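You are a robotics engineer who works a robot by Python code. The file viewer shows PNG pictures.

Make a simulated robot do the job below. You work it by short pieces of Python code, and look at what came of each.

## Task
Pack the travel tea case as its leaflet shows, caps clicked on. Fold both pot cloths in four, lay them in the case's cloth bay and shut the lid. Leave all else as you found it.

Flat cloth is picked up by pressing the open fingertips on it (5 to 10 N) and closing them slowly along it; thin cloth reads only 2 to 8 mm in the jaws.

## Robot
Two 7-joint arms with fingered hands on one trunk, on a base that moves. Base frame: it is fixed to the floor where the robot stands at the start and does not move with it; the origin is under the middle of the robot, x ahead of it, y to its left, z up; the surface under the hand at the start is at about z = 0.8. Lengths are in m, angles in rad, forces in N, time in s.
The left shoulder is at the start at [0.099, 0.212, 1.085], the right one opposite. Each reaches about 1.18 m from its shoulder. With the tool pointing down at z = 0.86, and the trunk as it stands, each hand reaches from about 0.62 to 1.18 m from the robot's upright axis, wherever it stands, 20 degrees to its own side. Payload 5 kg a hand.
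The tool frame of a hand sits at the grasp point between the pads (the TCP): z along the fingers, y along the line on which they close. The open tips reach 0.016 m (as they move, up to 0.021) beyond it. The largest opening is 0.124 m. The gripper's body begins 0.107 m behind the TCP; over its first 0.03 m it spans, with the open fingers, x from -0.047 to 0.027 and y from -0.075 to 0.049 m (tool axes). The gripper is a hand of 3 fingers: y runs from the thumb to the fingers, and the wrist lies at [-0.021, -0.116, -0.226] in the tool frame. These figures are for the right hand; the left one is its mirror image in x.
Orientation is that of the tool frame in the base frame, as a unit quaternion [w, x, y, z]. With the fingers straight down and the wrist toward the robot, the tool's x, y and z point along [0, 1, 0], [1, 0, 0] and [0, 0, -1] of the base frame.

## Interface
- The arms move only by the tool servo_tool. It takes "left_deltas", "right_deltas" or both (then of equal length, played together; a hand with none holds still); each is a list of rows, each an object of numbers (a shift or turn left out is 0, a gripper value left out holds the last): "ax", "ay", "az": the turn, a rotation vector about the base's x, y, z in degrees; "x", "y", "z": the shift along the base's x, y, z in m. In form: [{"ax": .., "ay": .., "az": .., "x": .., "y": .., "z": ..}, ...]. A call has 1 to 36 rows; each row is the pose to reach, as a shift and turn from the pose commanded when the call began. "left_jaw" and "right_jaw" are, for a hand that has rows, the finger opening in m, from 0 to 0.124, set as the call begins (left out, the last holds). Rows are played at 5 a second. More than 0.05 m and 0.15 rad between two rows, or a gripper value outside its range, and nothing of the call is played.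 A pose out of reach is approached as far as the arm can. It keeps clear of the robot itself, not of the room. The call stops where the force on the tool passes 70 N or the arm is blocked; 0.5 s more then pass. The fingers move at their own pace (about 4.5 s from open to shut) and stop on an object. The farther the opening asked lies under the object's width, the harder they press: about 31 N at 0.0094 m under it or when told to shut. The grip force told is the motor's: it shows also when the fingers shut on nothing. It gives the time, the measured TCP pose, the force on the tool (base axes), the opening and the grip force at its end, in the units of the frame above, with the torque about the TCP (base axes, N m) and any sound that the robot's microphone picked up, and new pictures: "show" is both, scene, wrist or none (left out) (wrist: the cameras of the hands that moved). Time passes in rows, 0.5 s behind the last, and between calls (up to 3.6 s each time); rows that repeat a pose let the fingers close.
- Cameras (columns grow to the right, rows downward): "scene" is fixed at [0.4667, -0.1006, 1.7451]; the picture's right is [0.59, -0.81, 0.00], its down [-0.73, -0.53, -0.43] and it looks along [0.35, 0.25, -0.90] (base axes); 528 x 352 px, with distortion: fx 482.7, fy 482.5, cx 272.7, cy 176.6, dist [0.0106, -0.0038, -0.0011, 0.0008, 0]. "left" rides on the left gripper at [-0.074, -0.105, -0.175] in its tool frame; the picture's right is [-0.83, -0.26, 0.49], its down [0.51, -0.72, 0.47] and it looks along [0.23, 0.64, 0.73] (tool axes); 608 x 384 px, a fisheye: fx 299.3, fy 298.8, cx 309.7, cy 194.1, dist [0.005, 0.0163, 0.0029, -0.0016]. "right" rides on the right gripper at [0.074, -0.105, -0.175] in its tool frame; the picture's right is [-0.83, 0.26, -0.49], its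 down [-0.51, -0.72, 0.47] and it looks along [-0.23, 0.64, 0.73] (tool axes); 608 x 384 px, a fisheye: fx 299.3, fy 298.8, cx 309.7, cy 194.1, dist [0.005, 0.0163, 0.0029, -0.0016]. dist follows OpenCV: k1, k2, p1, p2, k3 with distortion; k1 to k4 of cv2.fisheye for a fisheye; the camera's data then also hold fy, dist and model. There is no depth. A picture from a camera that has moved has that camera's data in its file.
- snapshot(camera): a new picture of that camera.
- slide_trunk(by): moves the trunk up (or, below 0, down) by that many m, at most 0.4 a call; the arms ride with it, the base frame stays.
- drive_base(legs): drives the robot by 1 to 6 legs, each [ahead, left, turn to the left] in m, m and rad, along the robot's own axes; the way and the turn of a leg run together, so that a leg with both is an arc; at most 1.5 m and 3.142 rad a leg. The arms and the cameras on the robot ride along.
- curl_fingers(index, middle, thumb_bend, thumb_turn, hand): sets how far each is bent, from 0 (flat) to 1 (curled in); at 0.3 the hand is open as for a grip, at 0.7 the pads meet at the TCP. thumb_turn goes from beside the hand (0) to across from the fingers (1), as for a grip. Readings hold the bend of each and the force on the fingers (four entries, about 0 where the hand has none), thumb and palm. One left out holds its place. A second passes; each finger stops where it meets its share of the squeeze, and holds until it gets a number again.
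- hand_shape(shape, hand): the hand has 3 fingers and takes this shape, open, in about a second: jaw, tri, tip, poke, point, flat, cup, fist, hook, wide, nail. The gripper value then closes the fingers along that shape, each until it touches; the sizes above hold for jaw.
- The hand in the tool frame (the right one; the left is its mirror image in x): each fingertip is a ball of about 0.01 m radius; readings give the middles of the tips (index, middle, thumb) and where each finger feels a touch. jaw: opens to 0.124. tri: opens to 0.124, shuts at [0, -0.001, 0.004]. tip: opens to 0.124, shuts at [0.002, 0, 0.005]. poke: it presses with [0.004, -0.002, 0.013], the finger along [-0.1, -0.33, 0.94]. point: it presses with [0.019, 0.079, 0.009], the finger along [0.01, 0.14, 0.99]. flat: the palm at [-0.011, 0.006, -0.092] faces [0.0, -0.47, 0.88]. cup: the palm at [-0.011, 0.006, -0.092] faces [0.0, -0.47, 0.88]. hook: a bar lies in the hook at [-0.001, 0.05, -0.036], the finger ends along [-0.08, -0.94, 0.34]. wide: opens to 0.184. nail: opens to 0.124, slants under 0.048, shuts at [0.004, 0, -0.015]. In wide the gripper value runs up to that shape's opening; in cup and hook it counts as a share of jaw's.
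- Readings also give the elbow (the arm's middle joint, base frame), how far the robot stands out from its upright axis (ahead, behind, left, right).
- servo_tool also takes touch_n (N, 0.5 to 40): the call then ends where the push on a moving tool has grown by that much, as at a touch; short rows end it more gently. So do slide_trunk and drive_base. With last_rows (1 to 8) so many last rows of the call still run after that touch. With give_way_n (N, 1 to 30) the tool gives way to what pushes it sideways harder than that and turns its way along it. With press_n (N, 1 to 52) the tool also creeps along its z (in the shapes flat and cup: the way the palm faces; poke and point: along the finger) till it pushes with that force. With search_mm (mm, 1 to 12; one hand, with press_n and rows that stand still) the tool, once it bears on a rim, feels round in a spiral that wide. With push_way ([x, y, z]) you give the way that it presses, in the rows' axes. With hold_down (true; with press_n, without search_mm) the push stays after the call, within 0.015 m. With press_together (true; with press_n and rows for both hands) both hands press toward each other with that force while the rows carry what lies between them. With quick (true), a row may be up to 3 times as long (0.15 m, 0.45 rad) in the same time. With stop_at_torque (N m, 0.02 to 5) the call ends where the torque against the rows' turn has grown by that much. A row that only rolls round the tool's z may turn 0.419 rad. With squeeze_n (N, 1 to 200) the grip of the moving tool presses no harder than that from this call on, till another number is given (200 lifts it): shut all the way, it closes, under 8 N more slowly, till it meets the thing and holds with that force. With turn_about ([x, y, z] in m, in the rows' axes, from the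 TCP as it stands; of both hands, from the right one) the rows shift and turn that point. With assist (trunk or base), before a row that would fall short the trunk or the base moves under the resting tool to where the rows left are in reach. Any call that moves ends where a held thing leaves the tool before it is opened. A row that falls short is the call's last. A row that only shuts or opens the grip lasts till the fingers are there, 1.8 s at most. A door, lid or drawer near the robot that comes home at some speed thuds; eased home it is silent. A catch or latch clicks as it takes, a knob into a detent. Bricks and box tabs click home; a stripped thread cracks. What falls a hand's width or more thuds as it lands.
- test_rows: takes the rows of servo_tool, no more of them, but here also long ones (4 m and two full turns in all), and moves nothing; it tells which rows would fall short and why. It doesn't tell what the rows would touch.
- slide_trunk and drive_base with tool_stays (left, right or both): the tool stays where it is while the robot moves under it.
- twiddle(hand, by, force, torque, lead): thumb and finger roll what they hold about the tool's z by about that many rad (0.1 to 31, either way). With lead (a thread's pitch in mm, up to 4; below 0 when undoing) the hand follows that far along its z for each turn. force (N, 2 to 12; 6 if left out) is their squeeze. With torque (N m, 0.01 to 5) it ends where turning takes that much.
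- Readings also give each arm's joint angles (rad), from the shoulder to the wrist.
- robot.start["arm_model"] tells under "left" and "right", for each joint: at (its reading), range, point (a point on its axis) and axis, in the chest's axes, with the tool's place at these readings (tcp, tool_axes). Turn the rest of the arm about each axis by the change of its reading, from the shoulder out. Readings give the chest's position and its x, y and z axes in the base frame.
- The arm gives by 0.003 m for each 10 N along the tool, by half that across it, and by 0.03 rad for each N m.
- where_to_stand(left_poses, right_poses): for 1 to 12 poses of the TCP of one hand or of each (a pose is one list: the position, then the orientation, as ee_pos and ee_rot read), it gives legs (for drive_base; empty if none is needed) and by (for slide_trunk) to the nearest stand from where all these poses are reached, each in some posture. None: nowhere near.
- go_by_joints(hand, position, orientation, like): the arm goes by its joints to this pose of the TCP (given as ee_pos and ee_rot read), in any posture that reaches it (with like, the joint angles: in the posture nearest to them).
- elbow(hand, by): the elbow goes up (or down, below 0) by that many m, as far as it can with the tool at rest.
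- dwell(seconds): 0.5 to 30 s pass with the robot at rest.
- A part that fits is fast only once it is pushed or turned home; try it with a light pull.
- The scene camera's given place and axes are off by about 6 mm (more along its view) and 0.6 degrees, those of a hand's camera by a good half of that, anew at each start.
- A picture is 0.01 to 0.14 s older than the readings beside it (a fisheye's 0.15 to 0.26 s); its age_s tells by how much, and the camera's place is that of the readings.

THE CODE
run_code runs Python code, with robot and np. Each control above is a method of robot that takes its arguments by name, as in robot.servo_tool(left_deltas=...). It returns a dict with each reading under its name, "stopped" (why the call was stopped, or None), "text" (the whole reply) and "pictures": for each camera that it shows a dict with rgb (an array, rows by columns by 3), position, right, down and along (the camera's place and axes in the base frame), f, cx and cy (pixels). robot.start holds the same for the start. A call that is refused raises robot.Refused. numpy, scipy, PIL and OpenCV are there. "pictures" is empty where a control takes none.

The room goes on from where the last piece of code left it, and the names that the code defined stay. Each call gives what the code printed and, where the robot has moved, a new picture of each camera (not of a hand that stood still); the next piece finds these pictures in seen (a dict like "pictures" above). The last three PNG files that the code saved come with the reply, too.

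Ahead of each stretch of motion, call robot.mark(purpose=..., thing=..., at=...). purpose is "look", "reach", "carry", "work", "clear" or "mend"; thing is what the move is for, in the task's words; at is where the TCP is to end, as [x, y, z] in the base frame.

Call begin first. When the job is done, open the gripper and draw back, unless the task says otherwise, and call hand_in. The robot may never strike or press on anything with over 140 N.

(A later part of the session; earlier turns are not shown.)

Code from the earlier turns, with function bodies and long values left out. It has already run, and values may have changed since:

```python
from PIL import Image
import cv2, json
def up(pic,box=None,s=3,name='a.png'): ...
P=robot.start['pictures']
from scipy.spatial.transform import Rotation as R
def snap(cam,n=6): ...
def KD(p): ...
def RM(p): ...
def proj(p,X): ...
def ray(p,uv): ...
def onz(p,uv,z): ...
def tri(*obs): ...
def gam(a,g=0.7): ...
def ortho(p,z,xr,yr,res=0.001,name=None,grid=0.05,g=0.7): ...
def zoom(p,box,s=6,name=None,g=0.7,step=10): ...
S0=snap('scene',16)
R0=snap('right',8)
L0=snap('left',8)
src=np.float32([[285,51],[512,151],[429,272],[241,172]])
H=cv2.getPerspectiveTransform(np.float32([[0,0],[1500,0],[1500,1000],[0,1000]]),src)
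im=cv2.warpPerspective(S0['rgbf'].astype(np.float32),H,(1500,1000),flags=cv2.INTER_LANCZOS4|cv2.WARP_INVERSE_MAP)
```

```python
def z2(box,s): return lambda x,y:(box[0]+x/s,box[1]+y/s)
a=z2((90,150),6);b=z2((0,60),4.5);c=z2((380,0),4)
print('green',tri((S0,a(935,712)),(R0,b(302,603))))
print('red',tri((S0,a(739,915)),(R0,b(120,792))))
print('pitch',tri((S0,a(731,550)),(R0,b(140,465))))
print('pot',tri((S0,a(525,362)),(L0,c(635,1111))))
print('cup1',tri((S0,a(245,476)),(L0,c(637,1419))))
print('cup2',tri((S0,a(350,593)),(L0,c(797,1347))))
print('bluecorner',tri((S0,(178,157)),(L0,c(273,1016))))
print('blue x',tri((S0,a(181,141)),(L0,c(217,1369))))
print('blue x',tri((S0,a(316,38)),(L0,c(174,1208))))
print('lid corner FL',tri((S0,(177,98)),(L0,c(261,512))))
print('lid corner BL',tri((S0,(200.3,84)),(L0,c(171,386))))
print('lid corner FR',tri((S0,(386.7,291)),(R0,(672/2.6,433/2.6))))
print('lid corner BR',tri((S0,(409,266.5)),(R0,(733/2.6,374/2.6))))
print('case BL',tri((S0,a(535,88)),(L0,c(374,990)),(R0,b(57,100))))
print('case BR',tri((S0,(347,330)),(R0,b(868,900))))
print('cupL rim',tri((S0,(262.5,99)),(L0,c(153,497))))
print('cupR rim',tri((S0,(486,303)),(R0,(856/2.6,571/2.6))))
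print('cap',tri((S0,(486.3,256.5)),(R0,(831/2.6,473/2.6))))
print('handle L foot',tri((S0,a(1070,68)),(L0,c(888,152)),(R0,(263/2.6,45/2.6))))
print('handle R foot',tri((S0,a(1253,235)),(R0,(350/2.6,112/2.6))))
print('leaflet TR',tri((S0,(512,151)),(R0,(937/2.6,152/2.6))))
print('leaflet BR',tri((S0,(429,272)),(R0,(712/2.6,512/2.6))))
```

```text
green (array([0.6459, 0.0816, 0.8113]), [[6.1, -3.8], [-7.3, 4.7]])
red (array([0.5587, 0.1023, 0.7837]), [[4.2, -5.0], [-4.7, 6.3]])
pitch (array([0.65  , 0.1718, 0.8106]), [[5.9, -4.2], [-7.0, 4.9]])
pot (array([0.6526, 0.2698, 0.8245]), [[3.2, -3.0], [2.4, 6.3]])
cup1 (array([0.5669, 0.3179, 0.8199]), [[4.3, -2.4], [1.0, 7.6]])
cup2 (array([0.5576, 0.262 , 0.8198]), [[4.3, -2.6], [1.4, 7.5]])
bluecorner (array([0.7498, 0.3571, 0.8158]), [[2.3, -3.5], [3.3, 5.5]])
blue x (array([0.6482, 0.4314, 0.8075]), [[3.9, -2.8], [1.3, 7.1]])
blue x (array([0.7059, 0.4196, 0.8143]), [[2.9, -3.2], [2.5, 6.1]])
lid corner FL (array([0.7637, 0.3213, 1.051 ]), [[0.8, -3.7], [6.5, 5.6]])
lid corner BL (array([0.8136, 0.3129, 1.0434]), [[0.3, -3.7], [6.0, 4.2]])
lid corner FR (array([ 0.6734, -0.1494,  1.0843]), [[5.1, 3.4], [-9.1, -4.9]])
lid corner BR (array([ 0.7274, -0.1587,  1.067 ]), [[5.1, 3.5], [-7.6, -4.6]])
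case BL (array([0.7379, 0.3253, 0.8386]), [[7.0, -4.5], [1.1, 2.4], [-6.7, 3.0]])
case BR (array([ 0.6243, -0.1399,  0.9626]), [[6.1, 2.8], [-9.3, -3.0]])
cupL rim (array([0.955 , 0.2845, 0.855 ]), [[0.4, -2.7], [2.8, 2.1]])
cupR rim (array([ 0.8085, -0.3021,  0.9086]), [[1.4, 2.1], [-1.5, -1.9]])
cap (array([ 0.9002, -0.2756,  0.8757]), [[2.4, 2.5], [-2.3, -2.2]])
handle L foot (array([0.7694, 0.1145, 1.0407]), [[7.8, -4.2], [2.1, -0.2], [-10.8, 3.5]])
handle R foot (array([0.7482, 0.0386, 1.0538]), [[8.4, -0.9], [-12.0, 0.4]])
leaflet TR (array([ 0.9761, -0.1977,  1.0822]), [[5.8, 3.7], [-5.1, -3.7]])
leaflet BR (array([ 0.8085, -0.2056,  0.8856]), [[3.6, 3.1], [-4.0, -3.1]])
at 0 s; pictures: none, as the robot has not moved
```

```python
def quat(M):
    q=R.from_matrix(M).as_quat(); return [q[3],q[0],q[1],q[2]]
def qM(q): return R.from_quat([q[1],q[2],q[3],q[0]]).as_matrix()
M0=np.array([[0,1,0],[1,0,0],[0,0,-1.]]).T
def ori(yaw=0,pitch=0,roll=0):
    # yaw about z (deg); pitch>0: fingers point ahead; roll about heading
    return (R.from_euler('z',yaw,degrees=True)*R.from_euler('y',-pitch,degrees=True)*R.from_euler('x',roll,degrees=True)).as_matrix()@M0
def pose(p,M): return list(map(float,p))+list(map(float,quat(M)))
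rp=[pose((0.55,0.1,0.86),ori(-7)),pose((0.66,0.28,0.86),ori(-7)),pose((0.57,0.33,0.86),ori(-7)),pose((0.48,-0.2,0.83),ori(0)),pose((0.93,-0.42,0.84),ori(0)),pose((0.62,-0.53,0.82),ori(0)),pose((0.55,0.1,1.0),ori(-7))]
lp=[pose((0.96,0.29,0.84),ori(0)),pose((0.55,0.62,0.81),ori(0)),pose((0.53,0.42,0.81),ori(0)),pose((1.03,0.53,0.81),ori(0)),pose((0.57,-0.04,0.85),ori(0))]
r=robot.where_to_stand(right_poses=rp);print(r['text'])
r=robot.where_to_stand(left_poses=lp);print(r['text'])
r=robot.where_to_stand(left_poses=lp,right_poses=rp);print(r['text'])
print(robot.start['text'])
import inspect
print([m for m in dir(robot) if not m.startswith('_')])
```

```text
legs: []
by: 0.2
legs: []
by: -0.1
legs: [[0.075, 0.0, 0.0], [0.0, 0.0, -0.262]]
by: 0.2
time_s: 0.0
left_ee_pos: [0.7307, 0.4593, 1.0605]
left_ee_rot: [-0.002, 0.707, 0.707, -0.001]
left_contact_force: [0.0, 0.0, 0.0]
left_ft_torque: [0.0, 0.0, 0.0]
left_width: 0.1238
left_grip_force: 0.2
left_shape: jaw
left_bend: [0.3, 0.3, 0.3, 0.97]
left_finger forces: [0.1, 0.0, 0.1, 0.0, 0.0, 0.1]
left_fingertips: [[-0.009, 0.071, 0.0042], [0.016, 0.0712, 0.006], [-0.0002, -0.0723, 0.0018]]
left_joint angles: [1.716, 1.129, -0.469, 1.836, 1.189, -1.686, 0.44]
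left_elbow: [0.308, 0.637, 1.0112]
right_ee_pos: [0.6306, -0.2224, 1.0844]
right_ee_rot: [0.002, 0.708, 0.706, 0.0]
right_contact_force: [0.0, 0.0, 0.0]
right_ft_torque: [0.0, 0.0, 0.0]
right_width: 0.1238
right_grip_force: 0.0
right_shape: jaw
right_bend: [0.3, 0.3, 0.3, 0.97]
right_finger forces: [0.0, 0.0, 0.0, 0.0, 0.1, 0.1]
right_fingertips: [[0.009, 0.0713, 0.0033], [-0.0158, 0.0718, 0.005], [0.0004, -0.0723, 0.0027]]
right_joint angles: [2.332, 1.07, -1.141, 2.225, -1.787, 1.693, -2.051]
right_elbow: [0.354, -0.6159, 1.1331]
trunk travel left (down, up): [-0.273, 0.29]
robot x, y, heading: [0.0002, 0.0026, 0.005]
stands out: [0.82, 0.3, 0.73, 0.7]
chest position: [0.0834, -0.0, 1.0966]
chest axes: [[0.8065, 0.0, -0.5912], [0.0, 1.0, 0.0], [0.5912, 0.0, 0.8065]]
['Refused', 'start']
at 0 s; pictures: scene
```

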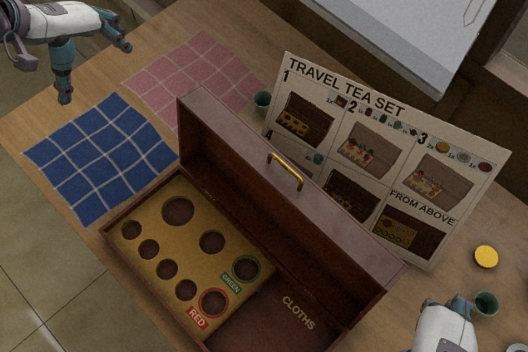

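```python
AM=robot.start['arm_model']
ST=dict(robot.start)
def upd(r):
    global ST
    for k,v in r.items():
        if k not in('pictures',): ST[k]=v
    return r
def fk_chest(h,q,alljoints=False):
    m=AM[h];T=np.eye(4);pts=[];axs=[]
    for i in range(7):
        a=np.array(m['axis'][i]);a=a/np.linalg.norm(a);p=np.array(m['point'][i])
        pts.append(T[:3,:3]@p+T[:3,3]);axs.append(T[:3,:3]@a)
        Rr=R.from_rotvec(a*(q[i]-m['at'][i])).as_matrix()
        A=np.eye(4);A[:3,:3]=Rr;A[:3,3]=p-Rr@p;T=T@A
    P=T[:3,:3]@np.array(m['tcp'])+T[:3,3];M=T[:3,:3]@np.array(m['tool_axes']).T
    return (P,M,np.array(pts),np.array(axs)) if alljoints else (P,M)
def chest(): return np.array(ST['chest position']),np.array(ST['chest axes']).T
def fk(h,q,ch=None):
    c,C=ch or chest();P,M,pts,axs=fk_chest(h,q,True);return c+C@P,C@M,c+pts@C.T
print(fk('right',ST['right_joint angles']))
LOG=[]
def keep(h,tag,n=4):
    p=snap(h,n); p['tag']=tag; p['cam']=h
    if h!='scene':
        p['ee']=(np.array(ST[h+'_ee_pos']),qM(ST[h+'_ee_rot']));p['tips']=np.array(ST[h+'_fingertips'])
    LOG.append(p);return p
for p,h in((R0,'right'),(L0,'left')):
    p['tag']='start';p['cam']=h;p['ee']=(np.array(ST[h+'_ee_pos']),qM(ST[h+'_ee_rot']));p['tips']=np.array(ST[h+'_fingertips']);LOG.append(p)
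robot.mark(purpose='look',thing='tea set parts on the table',at=[0.63,-0.22,1.28])
r=upd(robot.slide_trunk(by=0.2));print(r['text'])
R1=keep('right','up');L1=keep('left','up')
zoom(R1,(0,0,608,384),2.5,'a.png',step=50);zoom(L1,(0,0,608,384),2.5,'b.png',step=50)
```

```text
(array([ 0.63054273, -0.22232987,  1.08469819]), array([[ 0.0043881 ,  1.00000239,  0.00324043],
       [ 0.99999968, -0.00437666, -0.00289433],
       [-0.00290788,  0.00324062, -1.00000274]]), array([[ 0.09953   , -0.128     ,  1.084776  ],
       [ 0.09953   , -0.2117    ,  1.084776  ],
       [ 0.1678663 , -0.33759587,  1.09356571],
       [ 0.35372752, -0.61568645,  1.13273879],
       [ 0.42520077, -0.50680003,  1.19827788],
       [ 0.51391852, -0.24252227,  1.30985393],
       [ 0.54713044, -0.24282455,  1.266029  ]]))
time_s: 3.0
left_ee_pos: [0.7315, 0.4594, 1.2591]
left_ee_rot: [-0.001, 0.708, 0.707, -0.001]
left_contact_force: [0.0, -0.1, 0.2]
left_ft_torque: [0.0, 0.0, 0.0]
left_width: 0.1238
left_grip_force: 0.0
left_shape: jaw
left_bend: [0.3, 0.3, 0.3, 0.97]
left_finger forces: [0.1, 0.1, 0.0, 0.1, 0.0, 0.1]
left_fingertips: [[-0.009, 0.071, 0.0042], [0.016, 0.0712, 0.006], [-0.0002, -0.0723, 0.0018]]
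left_joint angles: [1.477, 0.981, -0.374, 1.738, 1.059, -1.765, 0.351]
left_elbow: [0.3201, 0.602, 1.1792]
right_ee_pos: [0.6317, -0.2226, 1.2827]
right_ee_rot: [0.002, 0.708, 0.706, 0.0]
right_contact_force: [0.5, 0.0, -0.2]
right_ft_torque: [0.01, 0.08, 0.01]
right_width: 0.1238
right_grip_force: 0.1
right_shape: jaw
right_bend: [0.3, 0.3, 0.3, 0.97]
right_finger forces: [0.1, 0.0, 0.0, 0.1, 0.0, 0.1]
right_fingertips: [[0.009, 0.0713, 0.0033], [-0.0158, 0.0718, 0.005], [0.0004, -0.0723, 0.0027]]
right_joint angles: [1.913, 0.972, -0.932, 2.135, -1.89, 1.787, -2.136]
right_elbow: [0.355, -0.5899, 1.2842]
trunk travel left (down, up): [-0.473, 0.09]
robot x, y, heading: [0.0003, 0.0026, 0.005]
stands out: [0.82, 0.26, 0.7, 0.68]
chest position: [0.0433, -0.0, 1.2895]
chest axes: [[0.9186, 0.0, -0.3953], [0.0, 1.0, 0.0], [0.3953, 0.0, 0.9186]]
at 3 s; pictures: scene, right, left, a.png, b.png
```

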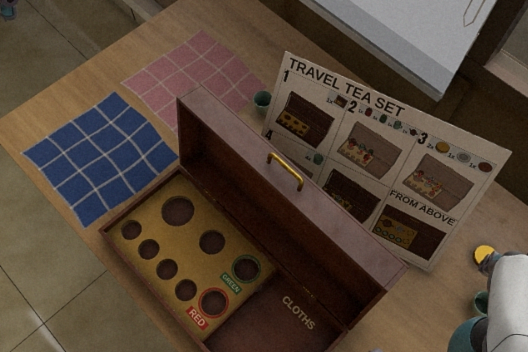

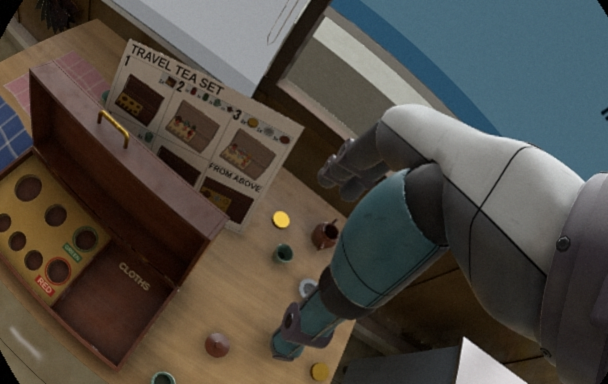

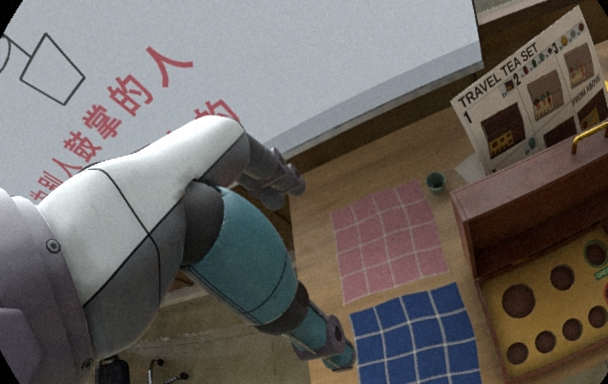

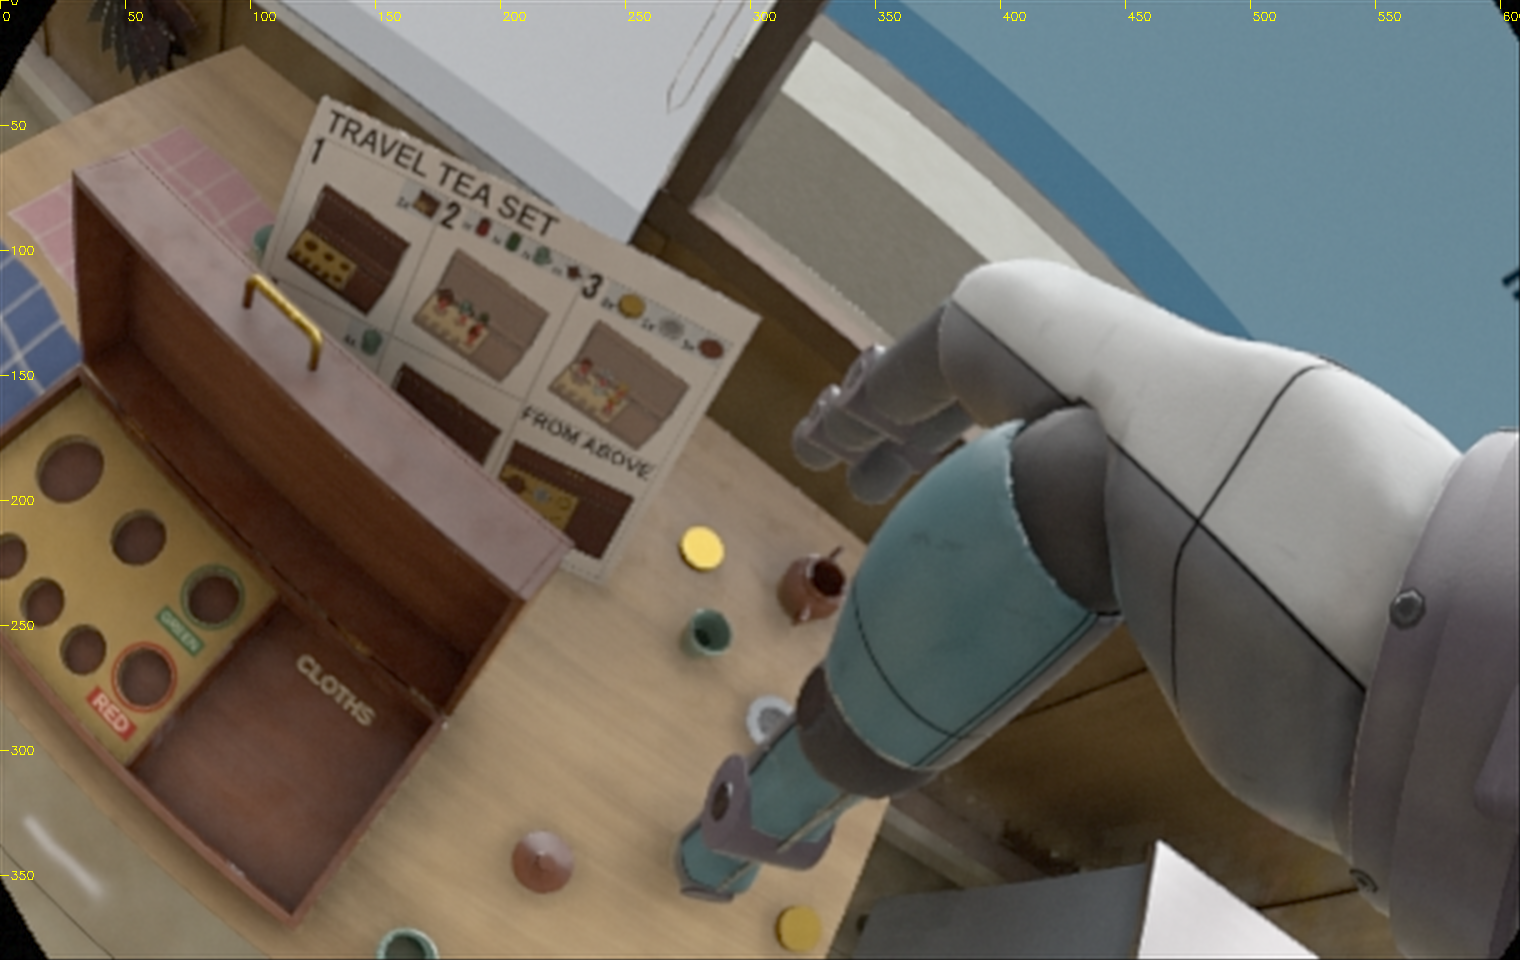

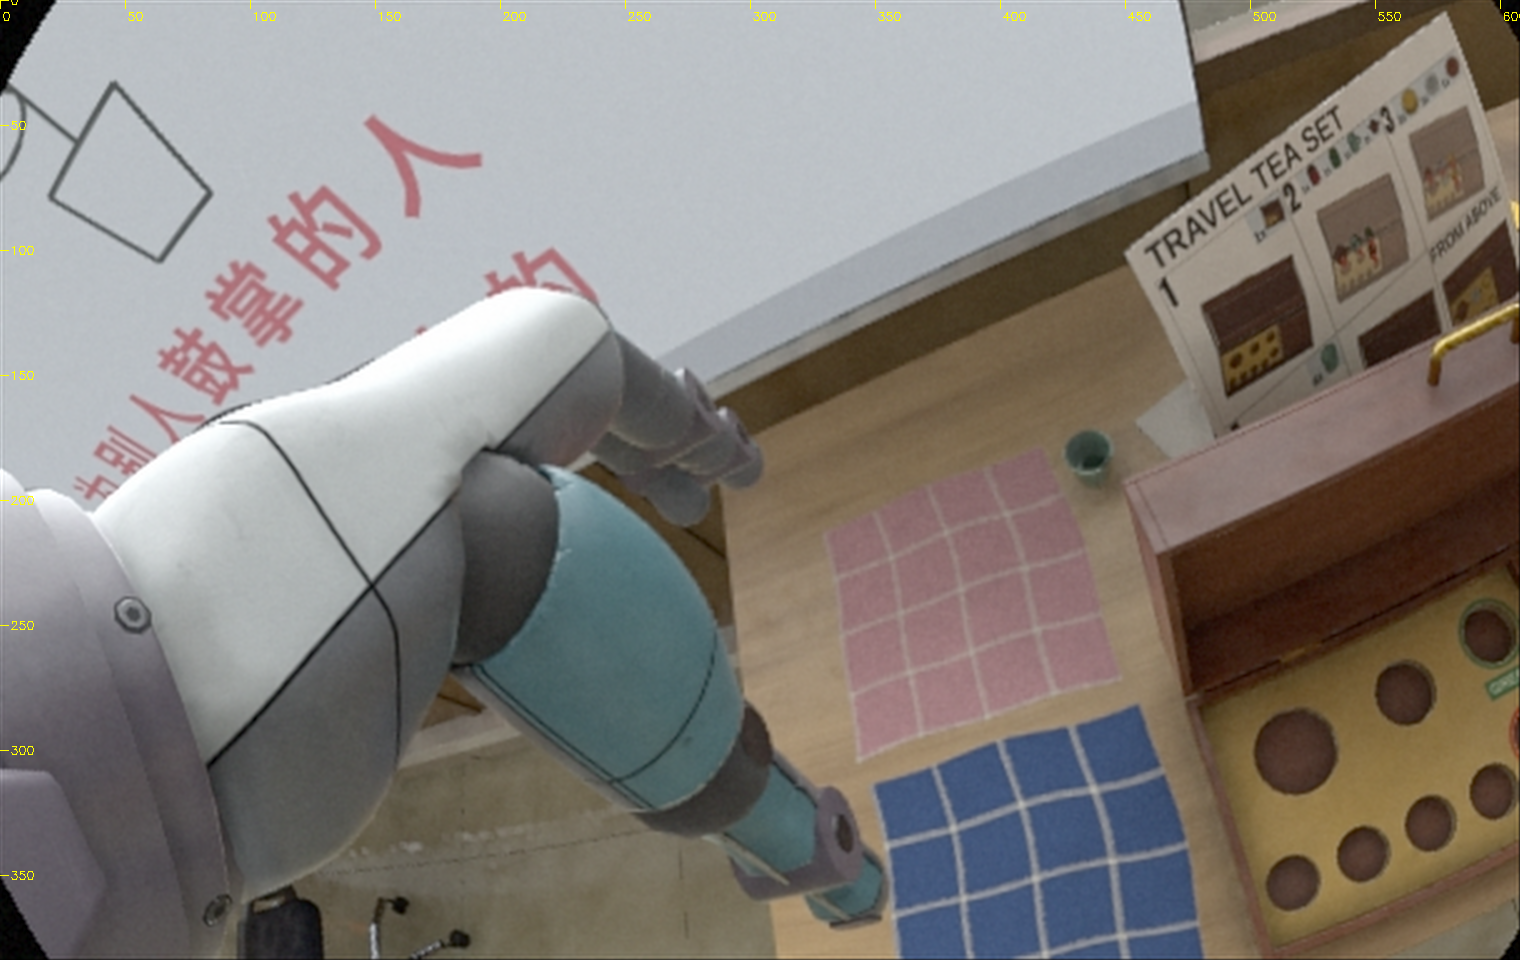

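```python
from scipy.spatial.transform import Slerp
from scipy.interpolate import CubicSpline, PchipInterpolator
def cur(h): return np.array(ST[h+'_ee_pos'],float),qM(ST[h+'_ee_rot'])
def mkpath(h,wps,step=0.04,astep=0.12,n=None,blend=0.04,ease=True,start=None):
    """wps: list of (pos,M or None). corner-rounded path -> list of (p,M)"""
    p0,m0=start or cur(h);Ps=[p0];Ms=[m0]
    for p,m in wps:
        Ps.append(np.array(p,float));Ms.append(Ms[-1] if m is None else m)
    Ps=np.array(Ps);Rs=R.from_matrix(np.array(Ms))
    seg=[max(np.linalg.norm(Ps[i+1]-Ps[i])/step,(Rs[i+1]*Rs[i].inv()).magnitude()/astep,1e-3) for i in range(len(Ps)-1)]
    T=np.r_[0,np.cumsum(seg)];sl=Slerp(T,Rs)
    tt=np.linspace(0,T[-1],600);PP=np.c_[[np.interp(tt,T,Ps[:,k]) for k in range(3)]].T
    # round the corners
    for i in range(1,len(Ps)-1):
        la=np.linalg.norm(Ps[i]-Ps[i-1]);lb=np.linalg.norm(Ps[i+1]-Ps[i])
        if la<1e-4 or lb<1e-4 or not blend: continue
        fa=min(blend/la,.5);fb=min(blend/lb,.5)
        ta=T[i]-fa*seg[i-1];tb=T[i]+fb*seg[i];A=Ps[i]+(Ps[i-1]-Ps[i])*fa;B=Ps[i]+(Ps[i+1]-Ps[i])*fb
        k=(tt>=ta)&(tt<=tb);s=((tt[k]-ta)/(tb-ta))[:,None];PP[k]=(1-s)**2*A+2*s*(1-s)*Ps[i]+s*s*B
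    if n is None: n=int(np.ceil(T[-1]))+(2 if ease and T[-1]>1.5 else 0)
    n=max(n,1)
    w=np.ones(n)
    if ease and n>=4: w[0]=.45;w[-1]=.3;w[-2]=.7
    s=np.cumsum(w)/w.sum()*T[-1];s=np.minimum(s,T[-1])
    return [(np.array([np.interp(x,tt,PP[:,k]) for k in range(3)]),sl(x).as_matrix()) for x in s]
def torows(h,path,start=None):
    p0,m0=start or cur(h);rows=[]
    for p,m in path:
        rv=np.degrees(R.from_matrix(m@m0.T).as_rotvec());d=p-p0
        rows.append(dict(x=float(d[0]),y=float(d[1]),z=float(d[2]),ax=float(rv[0]),ay=float(rv[1]),az=float(rv[2])))
    return rows
def brief(r,hs=('right',)):
    print('t',r.get('time_s'),'stopped:',r['stopped'])
    for h in hs:
        print(' ',h,'pos',r[h+'_ee_pos'],'rot',r[h+'_ee_rot'],'F',r[h+'_contact_force'],'T',r[h+'_ft_torque'],'w',r[h+'_width'],'grip',r[h+'_grip_force'],'ff',r[h+'_finger forces'],'q',r[h+'_joint angles'])
    known=('left_','right_','time_s','trunk travel','robot x','stands out','chest ')
    for l in r['text'].split('\n'):
        if not l.startswith(known) or 'mean' in l or 'touch' in l: print('  >',l)
def test(h,wps,**k):
    rows=torows(h,mkpath(h,wps,**k))
    if len(rows)>36: rows=torows(h,mkpath(h,wps,**{**k,'n':36}))
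    r=robot.test_rows(**{h+'_deltas':rows});print(len(rows),r['text']);return r
def go(h,wps,jaw=None,hold=0,pk={},quiet=False,**kw):
    path=mkpath(h,wps,**pk);path+= [path[-1]]*hold
    a={h+'_deltas':torows(h,path)}
    if jaw is not None:a[h+'_jaw']=jaw
    r=upd(robot.servo_tool(**a,**kw))
    if not quiet: brief(r,(h,))
    return r
w=[((0.46,-0.45,1.08),ori(-7))]
test('right',w)
```

```text
11 every row is in reach
right fingertips at the last pose, as now bent (base frame): [[0.53, -0.45, 1.078], [0.528, -0.474, 1.077], [0.387, -0.441, 1.08]]
at 3 s; pictures: scene
```

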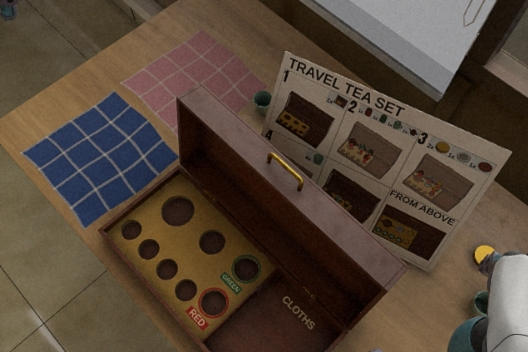

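```python
print(tri((R0,(1322/2.6,853/2.6)),(R1,(1159/2.5,841/2.5))))
print('cap2',tri((R0,(975/2.6,963/2.6)),(R1,(800/2.5,928/2.5))))
print('cap1',tri((R0,(831/2.6,473/2.6)),(R1,(702/2.5,548/2.5))))
print('lid',tri((R0,(642/2.6,887/2.6)),(R1,(542/2.5,860/2.5))))
print('cup',tri((R0,(856/2.6,571/2.6)),(R1,(709/2.5,632/2.5))))
print('green',tri((R0,b(302,603)),(R1,(212/2.5,597/2.5))))
print('pot hole',tri((L0,c(635,1111)),(L1,(1296/2.5,752/2.5)),(R1,(70/2.5,470/2.5))))
print('blue corner',tri((L0,c(273,1016)),(L1,(1140/2.5,706/2.5))))
```

```text
(array([ 0.9028, -1.1664,  0.7735]), [[-0.2, -1.5], [0.1, 1.4]])
cap2 (array([ 0.6311, -0.5354,  0.802 ]), [[-0.0, -0.4], [-0.0, 0.3]])
cap1 (array([ 0.9692, -0.3064,  0.8035]), [[-0.1, -0.1], [0.0, 0.0]])
lid (array([ 0.6024, -0.2766,  0.8093]), [[-0.1, -1.0], [0.1, 0.7]])
cup (array([ 0.862 , -0.3356,  0.8407]), [[-0.2, -0.3], [0.2, 0.3]])
green (array([0.6599, 0.0765, 0.8112]), [[0.5, -0.2], [-0.3, 0.2]])
pot hole (array([0.6673, 0.265 , 0.8143]), [[-1.8, -3.2], [-0.1, -1.7], [-2.5, 2.4]])
blue corner (array([0.768 , 0.3559, 0.7891]), [[-0.3, 0.1], [0.2, -0.1]])
at 3 s; pictures: none, as the robot has not moved
```

```python
robot.mark(purpose='look',thing='tea caddies',at=[0.46,-0.45,1.08])
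r=go('right',w)
R2=keep('right','nearright');S1=keep('scene','s',8)
zoom(R2,(0,0,608,384),2.5,'a.png',step=50)
ortho(R2,0.79,(0.3,1.15),(-0.7,0.2),0.0008,'b.png',0.1)
```

```text
t 5.6 stopped: None
  right pos [0.4585, -0.4496, 1.0816] rot [0.001, 0.748, 0.664, 0.001] F [0.4, 0.0, 0.0] T [0.0, 0.07, -0.01] w 0.1238 grip 0.1 ff [0.0, 0.0, 0.0, 0.1, 0.1, 0.1] q [1.517, 1.895, -1.129, 2.47, -1.969, 1.004, -2.253]
  > right joints allow a turn about the tool's z of: [0.175, -0.349]
at 6 s; pictures: scene, right, a.png, b.png
```

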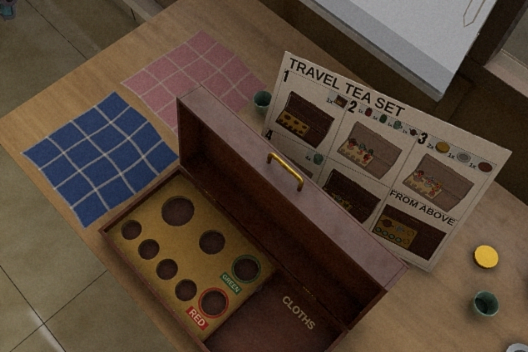

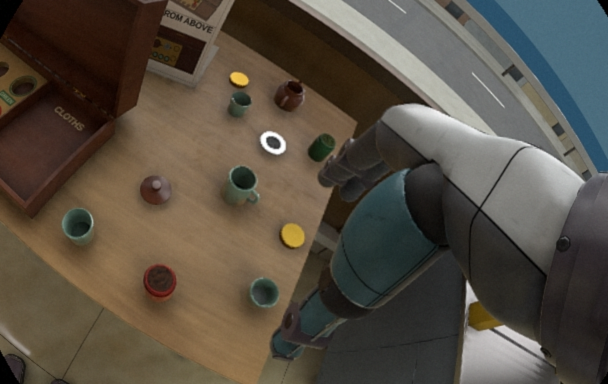

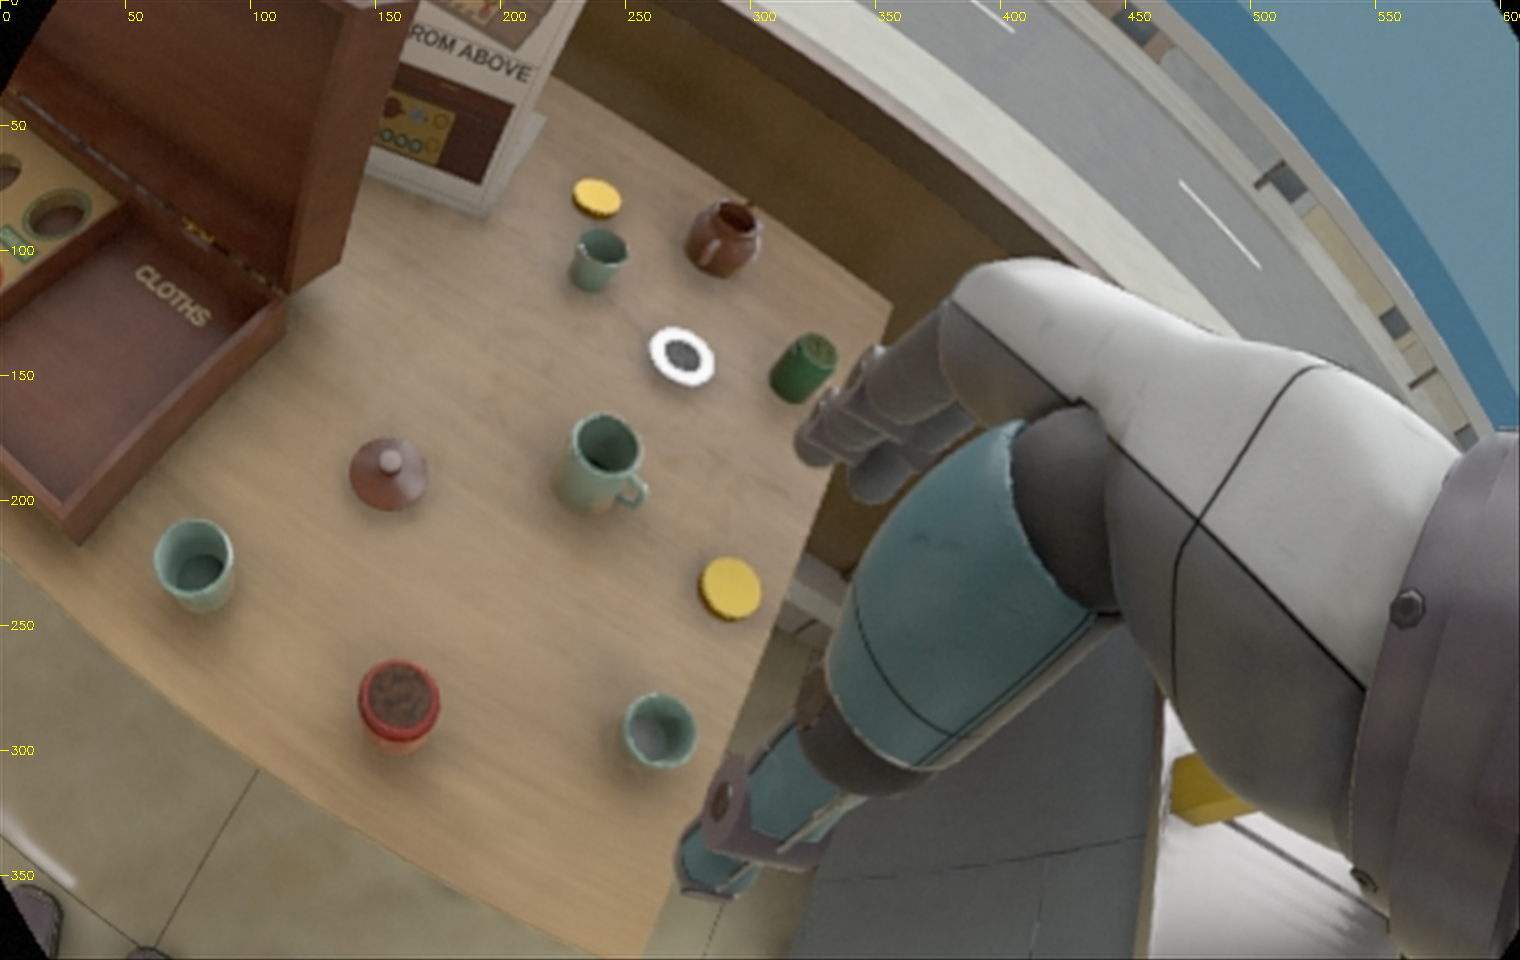

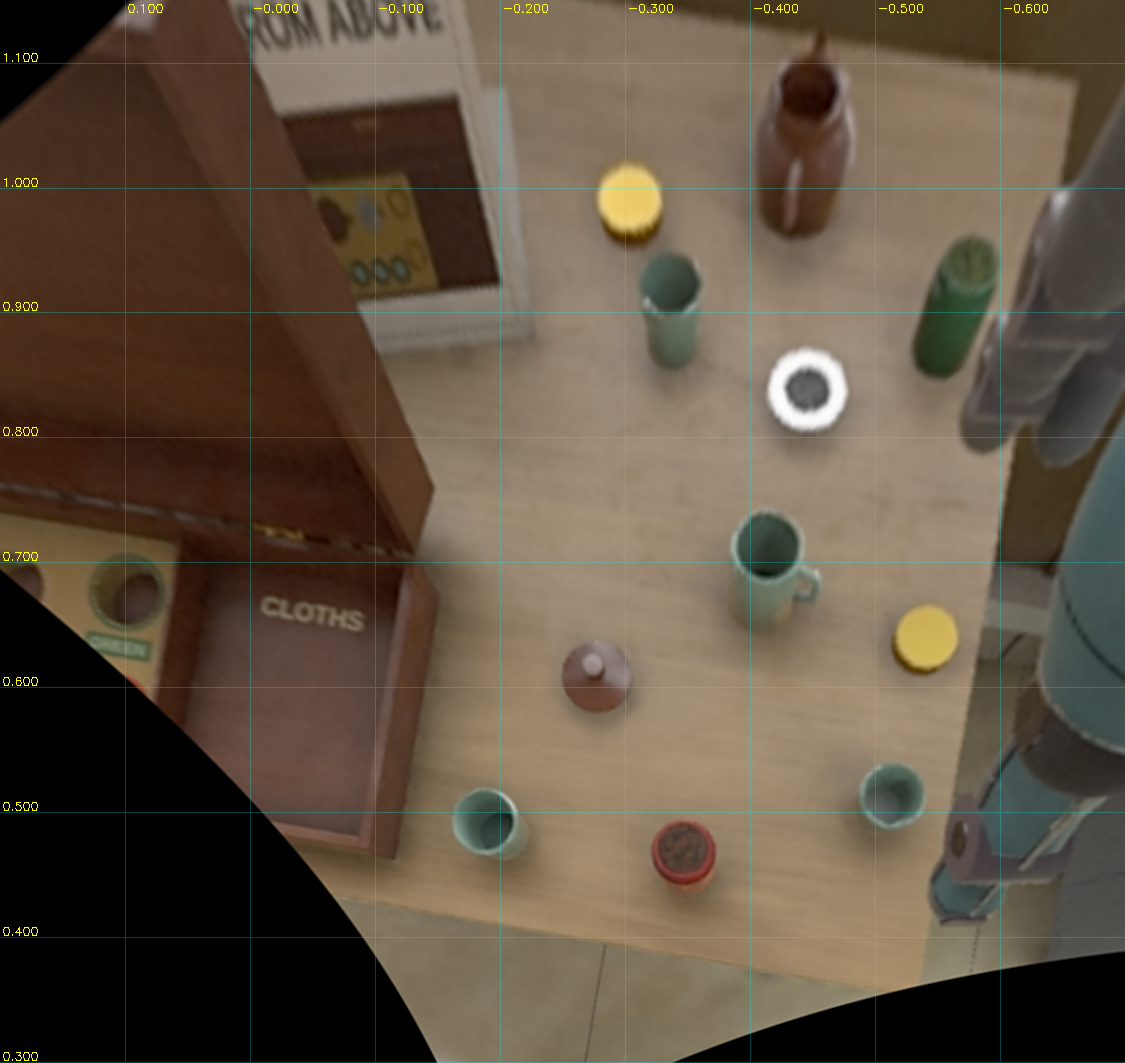

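```python
from scipy.optimize import least_squares
CAL={'right':np.zeros(6),'left':np.zeros(6),'scene':np.zeros(6)}
def cal(p,c=None):
    c=(CAL[p['cam']] if c is None else c);q=dict(p)
    M=RM(p);M2=R.from_rotvec(c[:3]).as_matrix()@M
    q['position']=np.array(p['position'])+M.T@c[3:];q['right'],q['down'],q['along']=M2
    return q
S0['cam']='scene';S0['tag']='s0'
def patch(p,X,e1,e2,half,res):
    g=np.arange(-half,half+1e-9,res);A,B=np.meshgrid(g,g,indexing='ij')
    W=X+A.reshape(-1,1)*e1+B.reshape(-1,1)*e2
    uv=proj(p,W).reshape(*A.shape,2).astype(np.float32)
    ok=(uv[...,0]>1)&(uv[...,0]<p['rgb'].shape[1]-2)&(uv[...,1]>1)&(uv[...,1]<p['rgb'].shape[0]-2)
    return cv2.remap(p['rgbf'].astype(np.float32),uv[...,0],uv[...,1],cv2.INTER_CUBIC),ok
ex,ey,ez=np.eye(3)
def match(pref,Xref,p,half=0.03,srch=0.03,res=0.0005,e1=ex,e2=ey):
    t,ok=patch(pref,Xref,e1,e2,half,res);im,ok2=patch(p,Xref,e1,e2,half+srch,res)
    f=lambda a:(np.sqrt(np.clip(a,0,255))).astype(np.float32)
    c=cv2.matchTemplate(f(im),f(t),cv2.TM_CCOEFF_NORMED);i,j=np.unravel_index(c.argmax(),c.shape)
    X=Xref+(i*res-srch)*e1+(j*res-srch)*e2
    return proj(p,X)[0],c.max(),ok2[i:i+t.shape[0],j:j+t.shape[1]].mean()
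# features: name, reference view, pixel, z, half
F=[('green',S0,a(935,712),.812,.034),('red',S0,a(739,915),.812,.034),('pitch',S0,a(731,550),.812,.032),('pot',S0,a(525,362),.812,.04),
('c1',S0,a(245,476),.812,.026),('c2',S0,a(350,593),.812,.026),('c3',S0,a(460,713),.812,.026),('c4',S0,a(573,837),.812,.026),
('GREEN',S0,a(843,797),.812,.026),('RED',S0,a(641,1007),.812,.026),('CLOTHS',S0,(299,312.5),.795,.035),('cap1',S0,(486.3,256.5),.803,.035)]
for nm,x,y in[('b1',.655,.47),('b2',.64,.435),('b3',.70,.428),('b4',.715,.487),('b5',.722,.548),('b6',.59,.515),('b7',.582,.455),('p1',.985,.445),('p2',.99,.505),('p3',.93,.52),('p4',.97,.385),('bc',.745,.365),('bd',.788,.60),('pc',1.055,.555)]:
    F.append((nm,S0,tuple(proj(S0,[x,y,.8])[0]),.79,.025))
V={'R0':R0,'R1':R1,'R2':R2,'L0':L0,'L1':L1,'S':S0}
OBS=[]
for nm,pr,uv,z,half in F:
    X=onz(pr,uv,z);o=[('S',np.array(uv))];s=nm
    for k in('R0','R1','R2','L0','L1'):
        u,cc,vis=match(pr,X,V[k],half,0.028)
        if vis>.97 and cc>.7:o.append((k,u));s+=' %s %.2f (%.1f %.1f)'%(k,cc,*u)
    print(s);OBS.append((nm,X,o))
```

```text
green R0 0.95 (67.0 194.5) R1 0.96 (85.2 239.2) R2 0.86 (22.3 85.6)
red R0 0.92 (26.5 235.7) R1 0.97 (57.6 270.8)
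pitch R0 0.96 (31.0 163.7) R1 0.96 (55.2 215.6) L1 0.94 (562.1 276.6)
pot R1 0.91 (27.2 188.3) L0 0.92 (538.4 277.4) L1 0.94 (518.3 300.2)
c1 L0 0.94 (539.1 354.3) L1 0.96 (517.0 352.8)
c2 L0 0.95 (579.5 336.5) L1 0.97 (545.3 341.3)
c3 R1 0.97 (17.0 240.7) L1 0.97 (572.2 329.0)
c4 R1 0.98 (33.2 259.6)
GREEN R0 0.97 (47.9 211.2) R1 0.95 (71.9 252.5)
RED R1 0.93 (44.4 285.6)
CLOTHS R0 0.94 (132.3 246.3) R1 0.93 (134.7 276.2) R2 0.90 (69.3 118.1)
cap1 R1 0.87 (280.8 220.3) R2 0.77 (238.9 80.0)
b1 L0 0.99 (408.5 342.7) L1 0.99 (427.0 344.6)
b2 L0 0.99 (435.3 341.4) L1 0.99 (446.0 343.6)
b3 L0 0.99 (422.7 302.1) L1 0.99 (437.0 316.0)
b4 L0 0.99 (382.9 310.8) L1 0.99 (408.3 322.3)
b5 L0 0.70 (346.2 322.6) L1 0.99 (381.0 331.4)
b6
b7
p1 L0 0.96 (346.5 171.1) L1 0.94 (377.2 213.0)
p2 L0 0.96 (319.8 185.0) L1 0.95 (355.6 223.4)
p3 L0 0.96 (322.4 211.9) L1 0.92 (359.0 246.1)
p4 L0 0.97 (376.2 160.2) L1 0.95 (401.1 205.4)
bc R1 0.85 (30.2 142.4)
bd L1 0.99 (350.0 313.8)
pc L1 0.73 (331.1 213.7)
at 6 s; pictures: none, as the robot has not moved
```

```python
q=lambda x,y:(x/2.5,y/2.5)
q0=lambda x,y:(x/2.6,y/2.6)
OB2=[o for o in OBS if len(o[2])>1 and o[0] not in('pc',)]
OB2=[(n,X,[x for x in o if not(n=='b5' and x[0]=='L0')]) for n,X,o in OB2]
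man=[('lidFL',[('S',(177,98)),('L0',c(261,512)),('L1',q(1160,553)),('R1',q(73,173))]),
('lidBL',[('S',(200.3,84)),('L0',c(171,386)),('L1',q(1124,484))]),
('lidFR',[('S',(386.7,291)),('R0',q0(672,433)),('R1',q(527,601))]),
('lidBR',[('S',(409,266.5)),('R0',q0(733,374)),('R1',q(575,544))]),
('leafTR',[('S',(511.7,151.2)),('R0',q0(937,152)),('R1',q(762,316)),('L1',q(1446,11))]),
('leafTL',[('S',(285,51)),('R1',q(323,96)),('L1',q(1125,253))]),
('cap2',[('R0',q0(975,963)),('R1',q(800,928)),('R2',q(730,586))]),
('cupR',[('S',(486,303)),('R0',q0(856,571)),('R1',q(709,631)),('R2',q(603,246))]),
('cupL',[('S',(262.5,99)),('L0',c(153,497)),('L1',q(1088,453))]),
('caseFR',[('R0',q0(270,988)),('R1',q(293,920)),('R2',q(62,520))]),
]
for n,o in man:
    X,_=tri(*[(V[k],u) for k,u in o]);OB2.append((n,X,[(k,np.array(u)) for k,u in o]))
def BA(OB,V,verbose=True):
    keys=[k for k in V if V[k]['cam']!='scene'];nk=len(keys)
    def cams(x):
        C={'right':x[0:6],'left':x[6:12],'scene':x[12:18]};out={}
        for k,p in V.items():
            cc=C[p['cam']].copy()
            if k in keys: i=keys.index(k);cc=cc+x[18+6*i:24+6*i]
            out[k]=cal(p,cc)
        return C,out
    n0=18+6*nk
    def res(x):
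        C,W=cams(x);Xs=x[n0:].reshape(-1,3);r=[]
        for k in W:
            idx=[(i,u) for i,(n,X,o) in enumerate(OB) for kk,u in o if kk==k]
            if idx: r.append(((proj(W[k],Xs[[i for i,u in idx]])-np.array([u for i,u in idx]))/0.4).ravel())
        sg=np.r_[[.005]*3,[.003]*3,[.005]*3,[.003]*3,[.009]*3,[.005,.005,.009]]
        r.append(x[:18]/sg);r.append(x[18:n0]/np.tile([.002]*3+[.0015]*3,nk))
        return np.concatenate(r)
    x0=np.r_[np.zeros(n0),np.array([X for n,X,o in OB]).ravel()]
    s=least_squares(res,x0,loss='soft_l1',f_scale=2,x_scale=.003)
    C,W=cams(s.x);Xs=s.x[n0:].reshape(-1,3)
    if verbose:
        for k in C:print(k,np.degrees(C[k][:3]).round(2),(C[k][3:]*1000).round(1))
        for i,k in enumerate(keys):print(k,np.degrees(s.x[18+6*i:21+6*i]).round(2),(s.x[21+6*i:24+6*i]*1000).round(1))
        for (n,X,o),Y in zip(OB,Xs):print(n,Y.round(4),[(k,float(np.linalg.norm(proj(W[k],Y)[0]-u).round(1))) for k,u in o])
    return C,W,{n:Y for (n,X,o),Y in zip(OB,Xs)}
C,W,PT=BA(OB2,V)
```

```text
right [0.1  0.15 0.31] [-4.9  2.  -0.2]
left [-0.11  0.08 -0.1 ] [-0.3 -1.  -1.1]
scene [-0.33 -0.59 -0.25] [10.9 -3.7 -7.1]
R0 [-0.03  0.01  0.03] [0.2 0.4 0.2]
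R1 [0.07 0.01 0.02] [-1.2  0.5 -0.2]
R2 [-0.02  0.01 -0.01] [-0.  -0.5 -0. ]
L0 [-0.08  0.17 -0.09] [ 0.8 -0.4  0.4]
L1 [ 0.06 -0.15  0.07] [-0.9  0.1 -0.7]
green [0.6508 0.0754 0.8134] [('S', 0.1), ('R0', 0.1), ('R1', 0.2), ('R2', 0.0)]
red [0.5618 0.0863 0.8147] [('S', 0.3), ('R0', 0.1), ('R1', 0.2)]
pitch [0.6546 0.1645 0.8142] [('S', 0.2), ('R0', 0.1), ('R1', 0.3), ('L1', 0.2)]
pot [0.6651 0.2655 0.8135] [('S', 0.4), ('R1', 0.6), ('L0', 0.1), ('L1', 0.2)]
c1 [0.578  0.3147 0.8158] [('S', 0.1), ('L0', 0.1), ('L1', 0.0)]
c2 [0.5681 0.258  0.8156] [('S', 0.1), ('L0', 0.1), ('L1', 0.1)]
c3 [0.5589 0.2012 0.8156] [('S', 0.2), ('R1', 0.3), ('L1', 0.1)]
c4 [0.5496 0.1451 0.8151] [('S', 0.2), ('R1', 0.2)]
GREEN [0.6108 0.0822 0.8155] [('S', 0.2), ('R0', 0.2), ('R1', 0.1)]
RED [0.521  0.0929 0.8163] [('S', 0.1), ('R1', 0.1)]
CLOTHS [ 0.6452 -0.0566  0.7996] [('S', 0.2), ('R0', 0.1), ('R1', 0.2), ('R2', 0.2)]
cap1 [ 0.9596 -0.3024  0.7996] [('S', 0.3), ('R1', 0.5), ('R2', 0.1)]
b1 [0.6774 0.465  0.7953] [('S', 0.2), ('L0', 0.2), ('L1', 0.2)]
b2 [0.662  0.4294 0.7958] [('S', 0.1), ('L0', 0.1), ('L1', 0.1)]
b3 [0.7228 0.4223 0.7953] [('S', 0.2), ('L0', 0.2), ('L1', 0.1)]
b4 [0.7385 0.4821 0.7952] [('S', 0.2), ('L0', 0.2), ('L1', 0.1)]
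b5 [0.7464 0.5441 0.7949] [('S', 0.1), ('L1', 0.1)]
p1 [1.0152 0.4397 0.7933] [('S', 0.1), ('L0', 0.1), ('L1', 0.2)]
p2 [1.0204 0.5006 0.7938] [('S', 0.1), ('L0', 0.0), ('L1', 0.1)]
p3 [0.959  0.5159 0.7937] [('S', 0.0), ('L0', 0.1), ('L1', 0.1)]
p4 [0.9992 0.3787 0.7932] [('S', 0.1), ('L0', 0.1), ('L1', 0.2)]
bc [0.7617 0.3521 0.8092] [('S', 1.1), ('R1', 2.0)]
bd [0.8137 0.5961 0.7956] [('S', 0.1), ('L1', 0.1)]
lidFL [0.7827 0.3168 1.0395] [('S', 0.1), ('L0', 0.3), ('L1', 0.7), ('R1', 0.1)]
lidBL [0.8357 0.3086 1.0318] [('S', 0.9), ('L0', 0.4), ('L1', 0.3)]
lidFR [ 0.7017 -0.1566  1.0436] [('S', 0.3), ('R0', 0.4), ('R1', 0.3)]
lidBR [ 0.759  -0.167   1.0297] [('S', 0.1), ('R0', 0.0), ('R1', 0.2)]
leafTR [ 1.0147 -0.2078  1.0613] [('S', 0.5), ('R0', 0.6), ('R1', 0.7), ('L1', 0.3)]
leafTL [0.9682 0.2136 1.0597] [('S', 0.1), ('R1', 0.3), ('L1', 0.2)]
cap2 [ 0.6257 -0.5279  0.8056] [('R0', 0.2), ('R1', 0.3), ('R2', 0.0)]
cupR [ 0.8586 -0.3329  0.8351] [('S', 0.1), ('R0', 0.3), ('R1', 0.8), ('R2', 0.1)]
cupL [0.9851 0.2801 0.8332] [('S', 0.1), ('L0', 0.4), ('L1', 0.6)]
caseFR [ 0.4578 -0.1131  0.8254] [('R0', 0.5), ('R1', 2.1), ('R2', 0.2)]
at 6 s; pictures: none, as the robot has not moved
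```

```python
for k in C: CAL[k]=C[k]
zoom(R2,(50,150,190,320),8,'a.png')
zoom(R2,(210,60,350,215),8,'b.png')
zoom(R2,(200,150,330,320),8,'c.png')
```

```text
at 6 s; pictures: a.png, b.png, c.png
```

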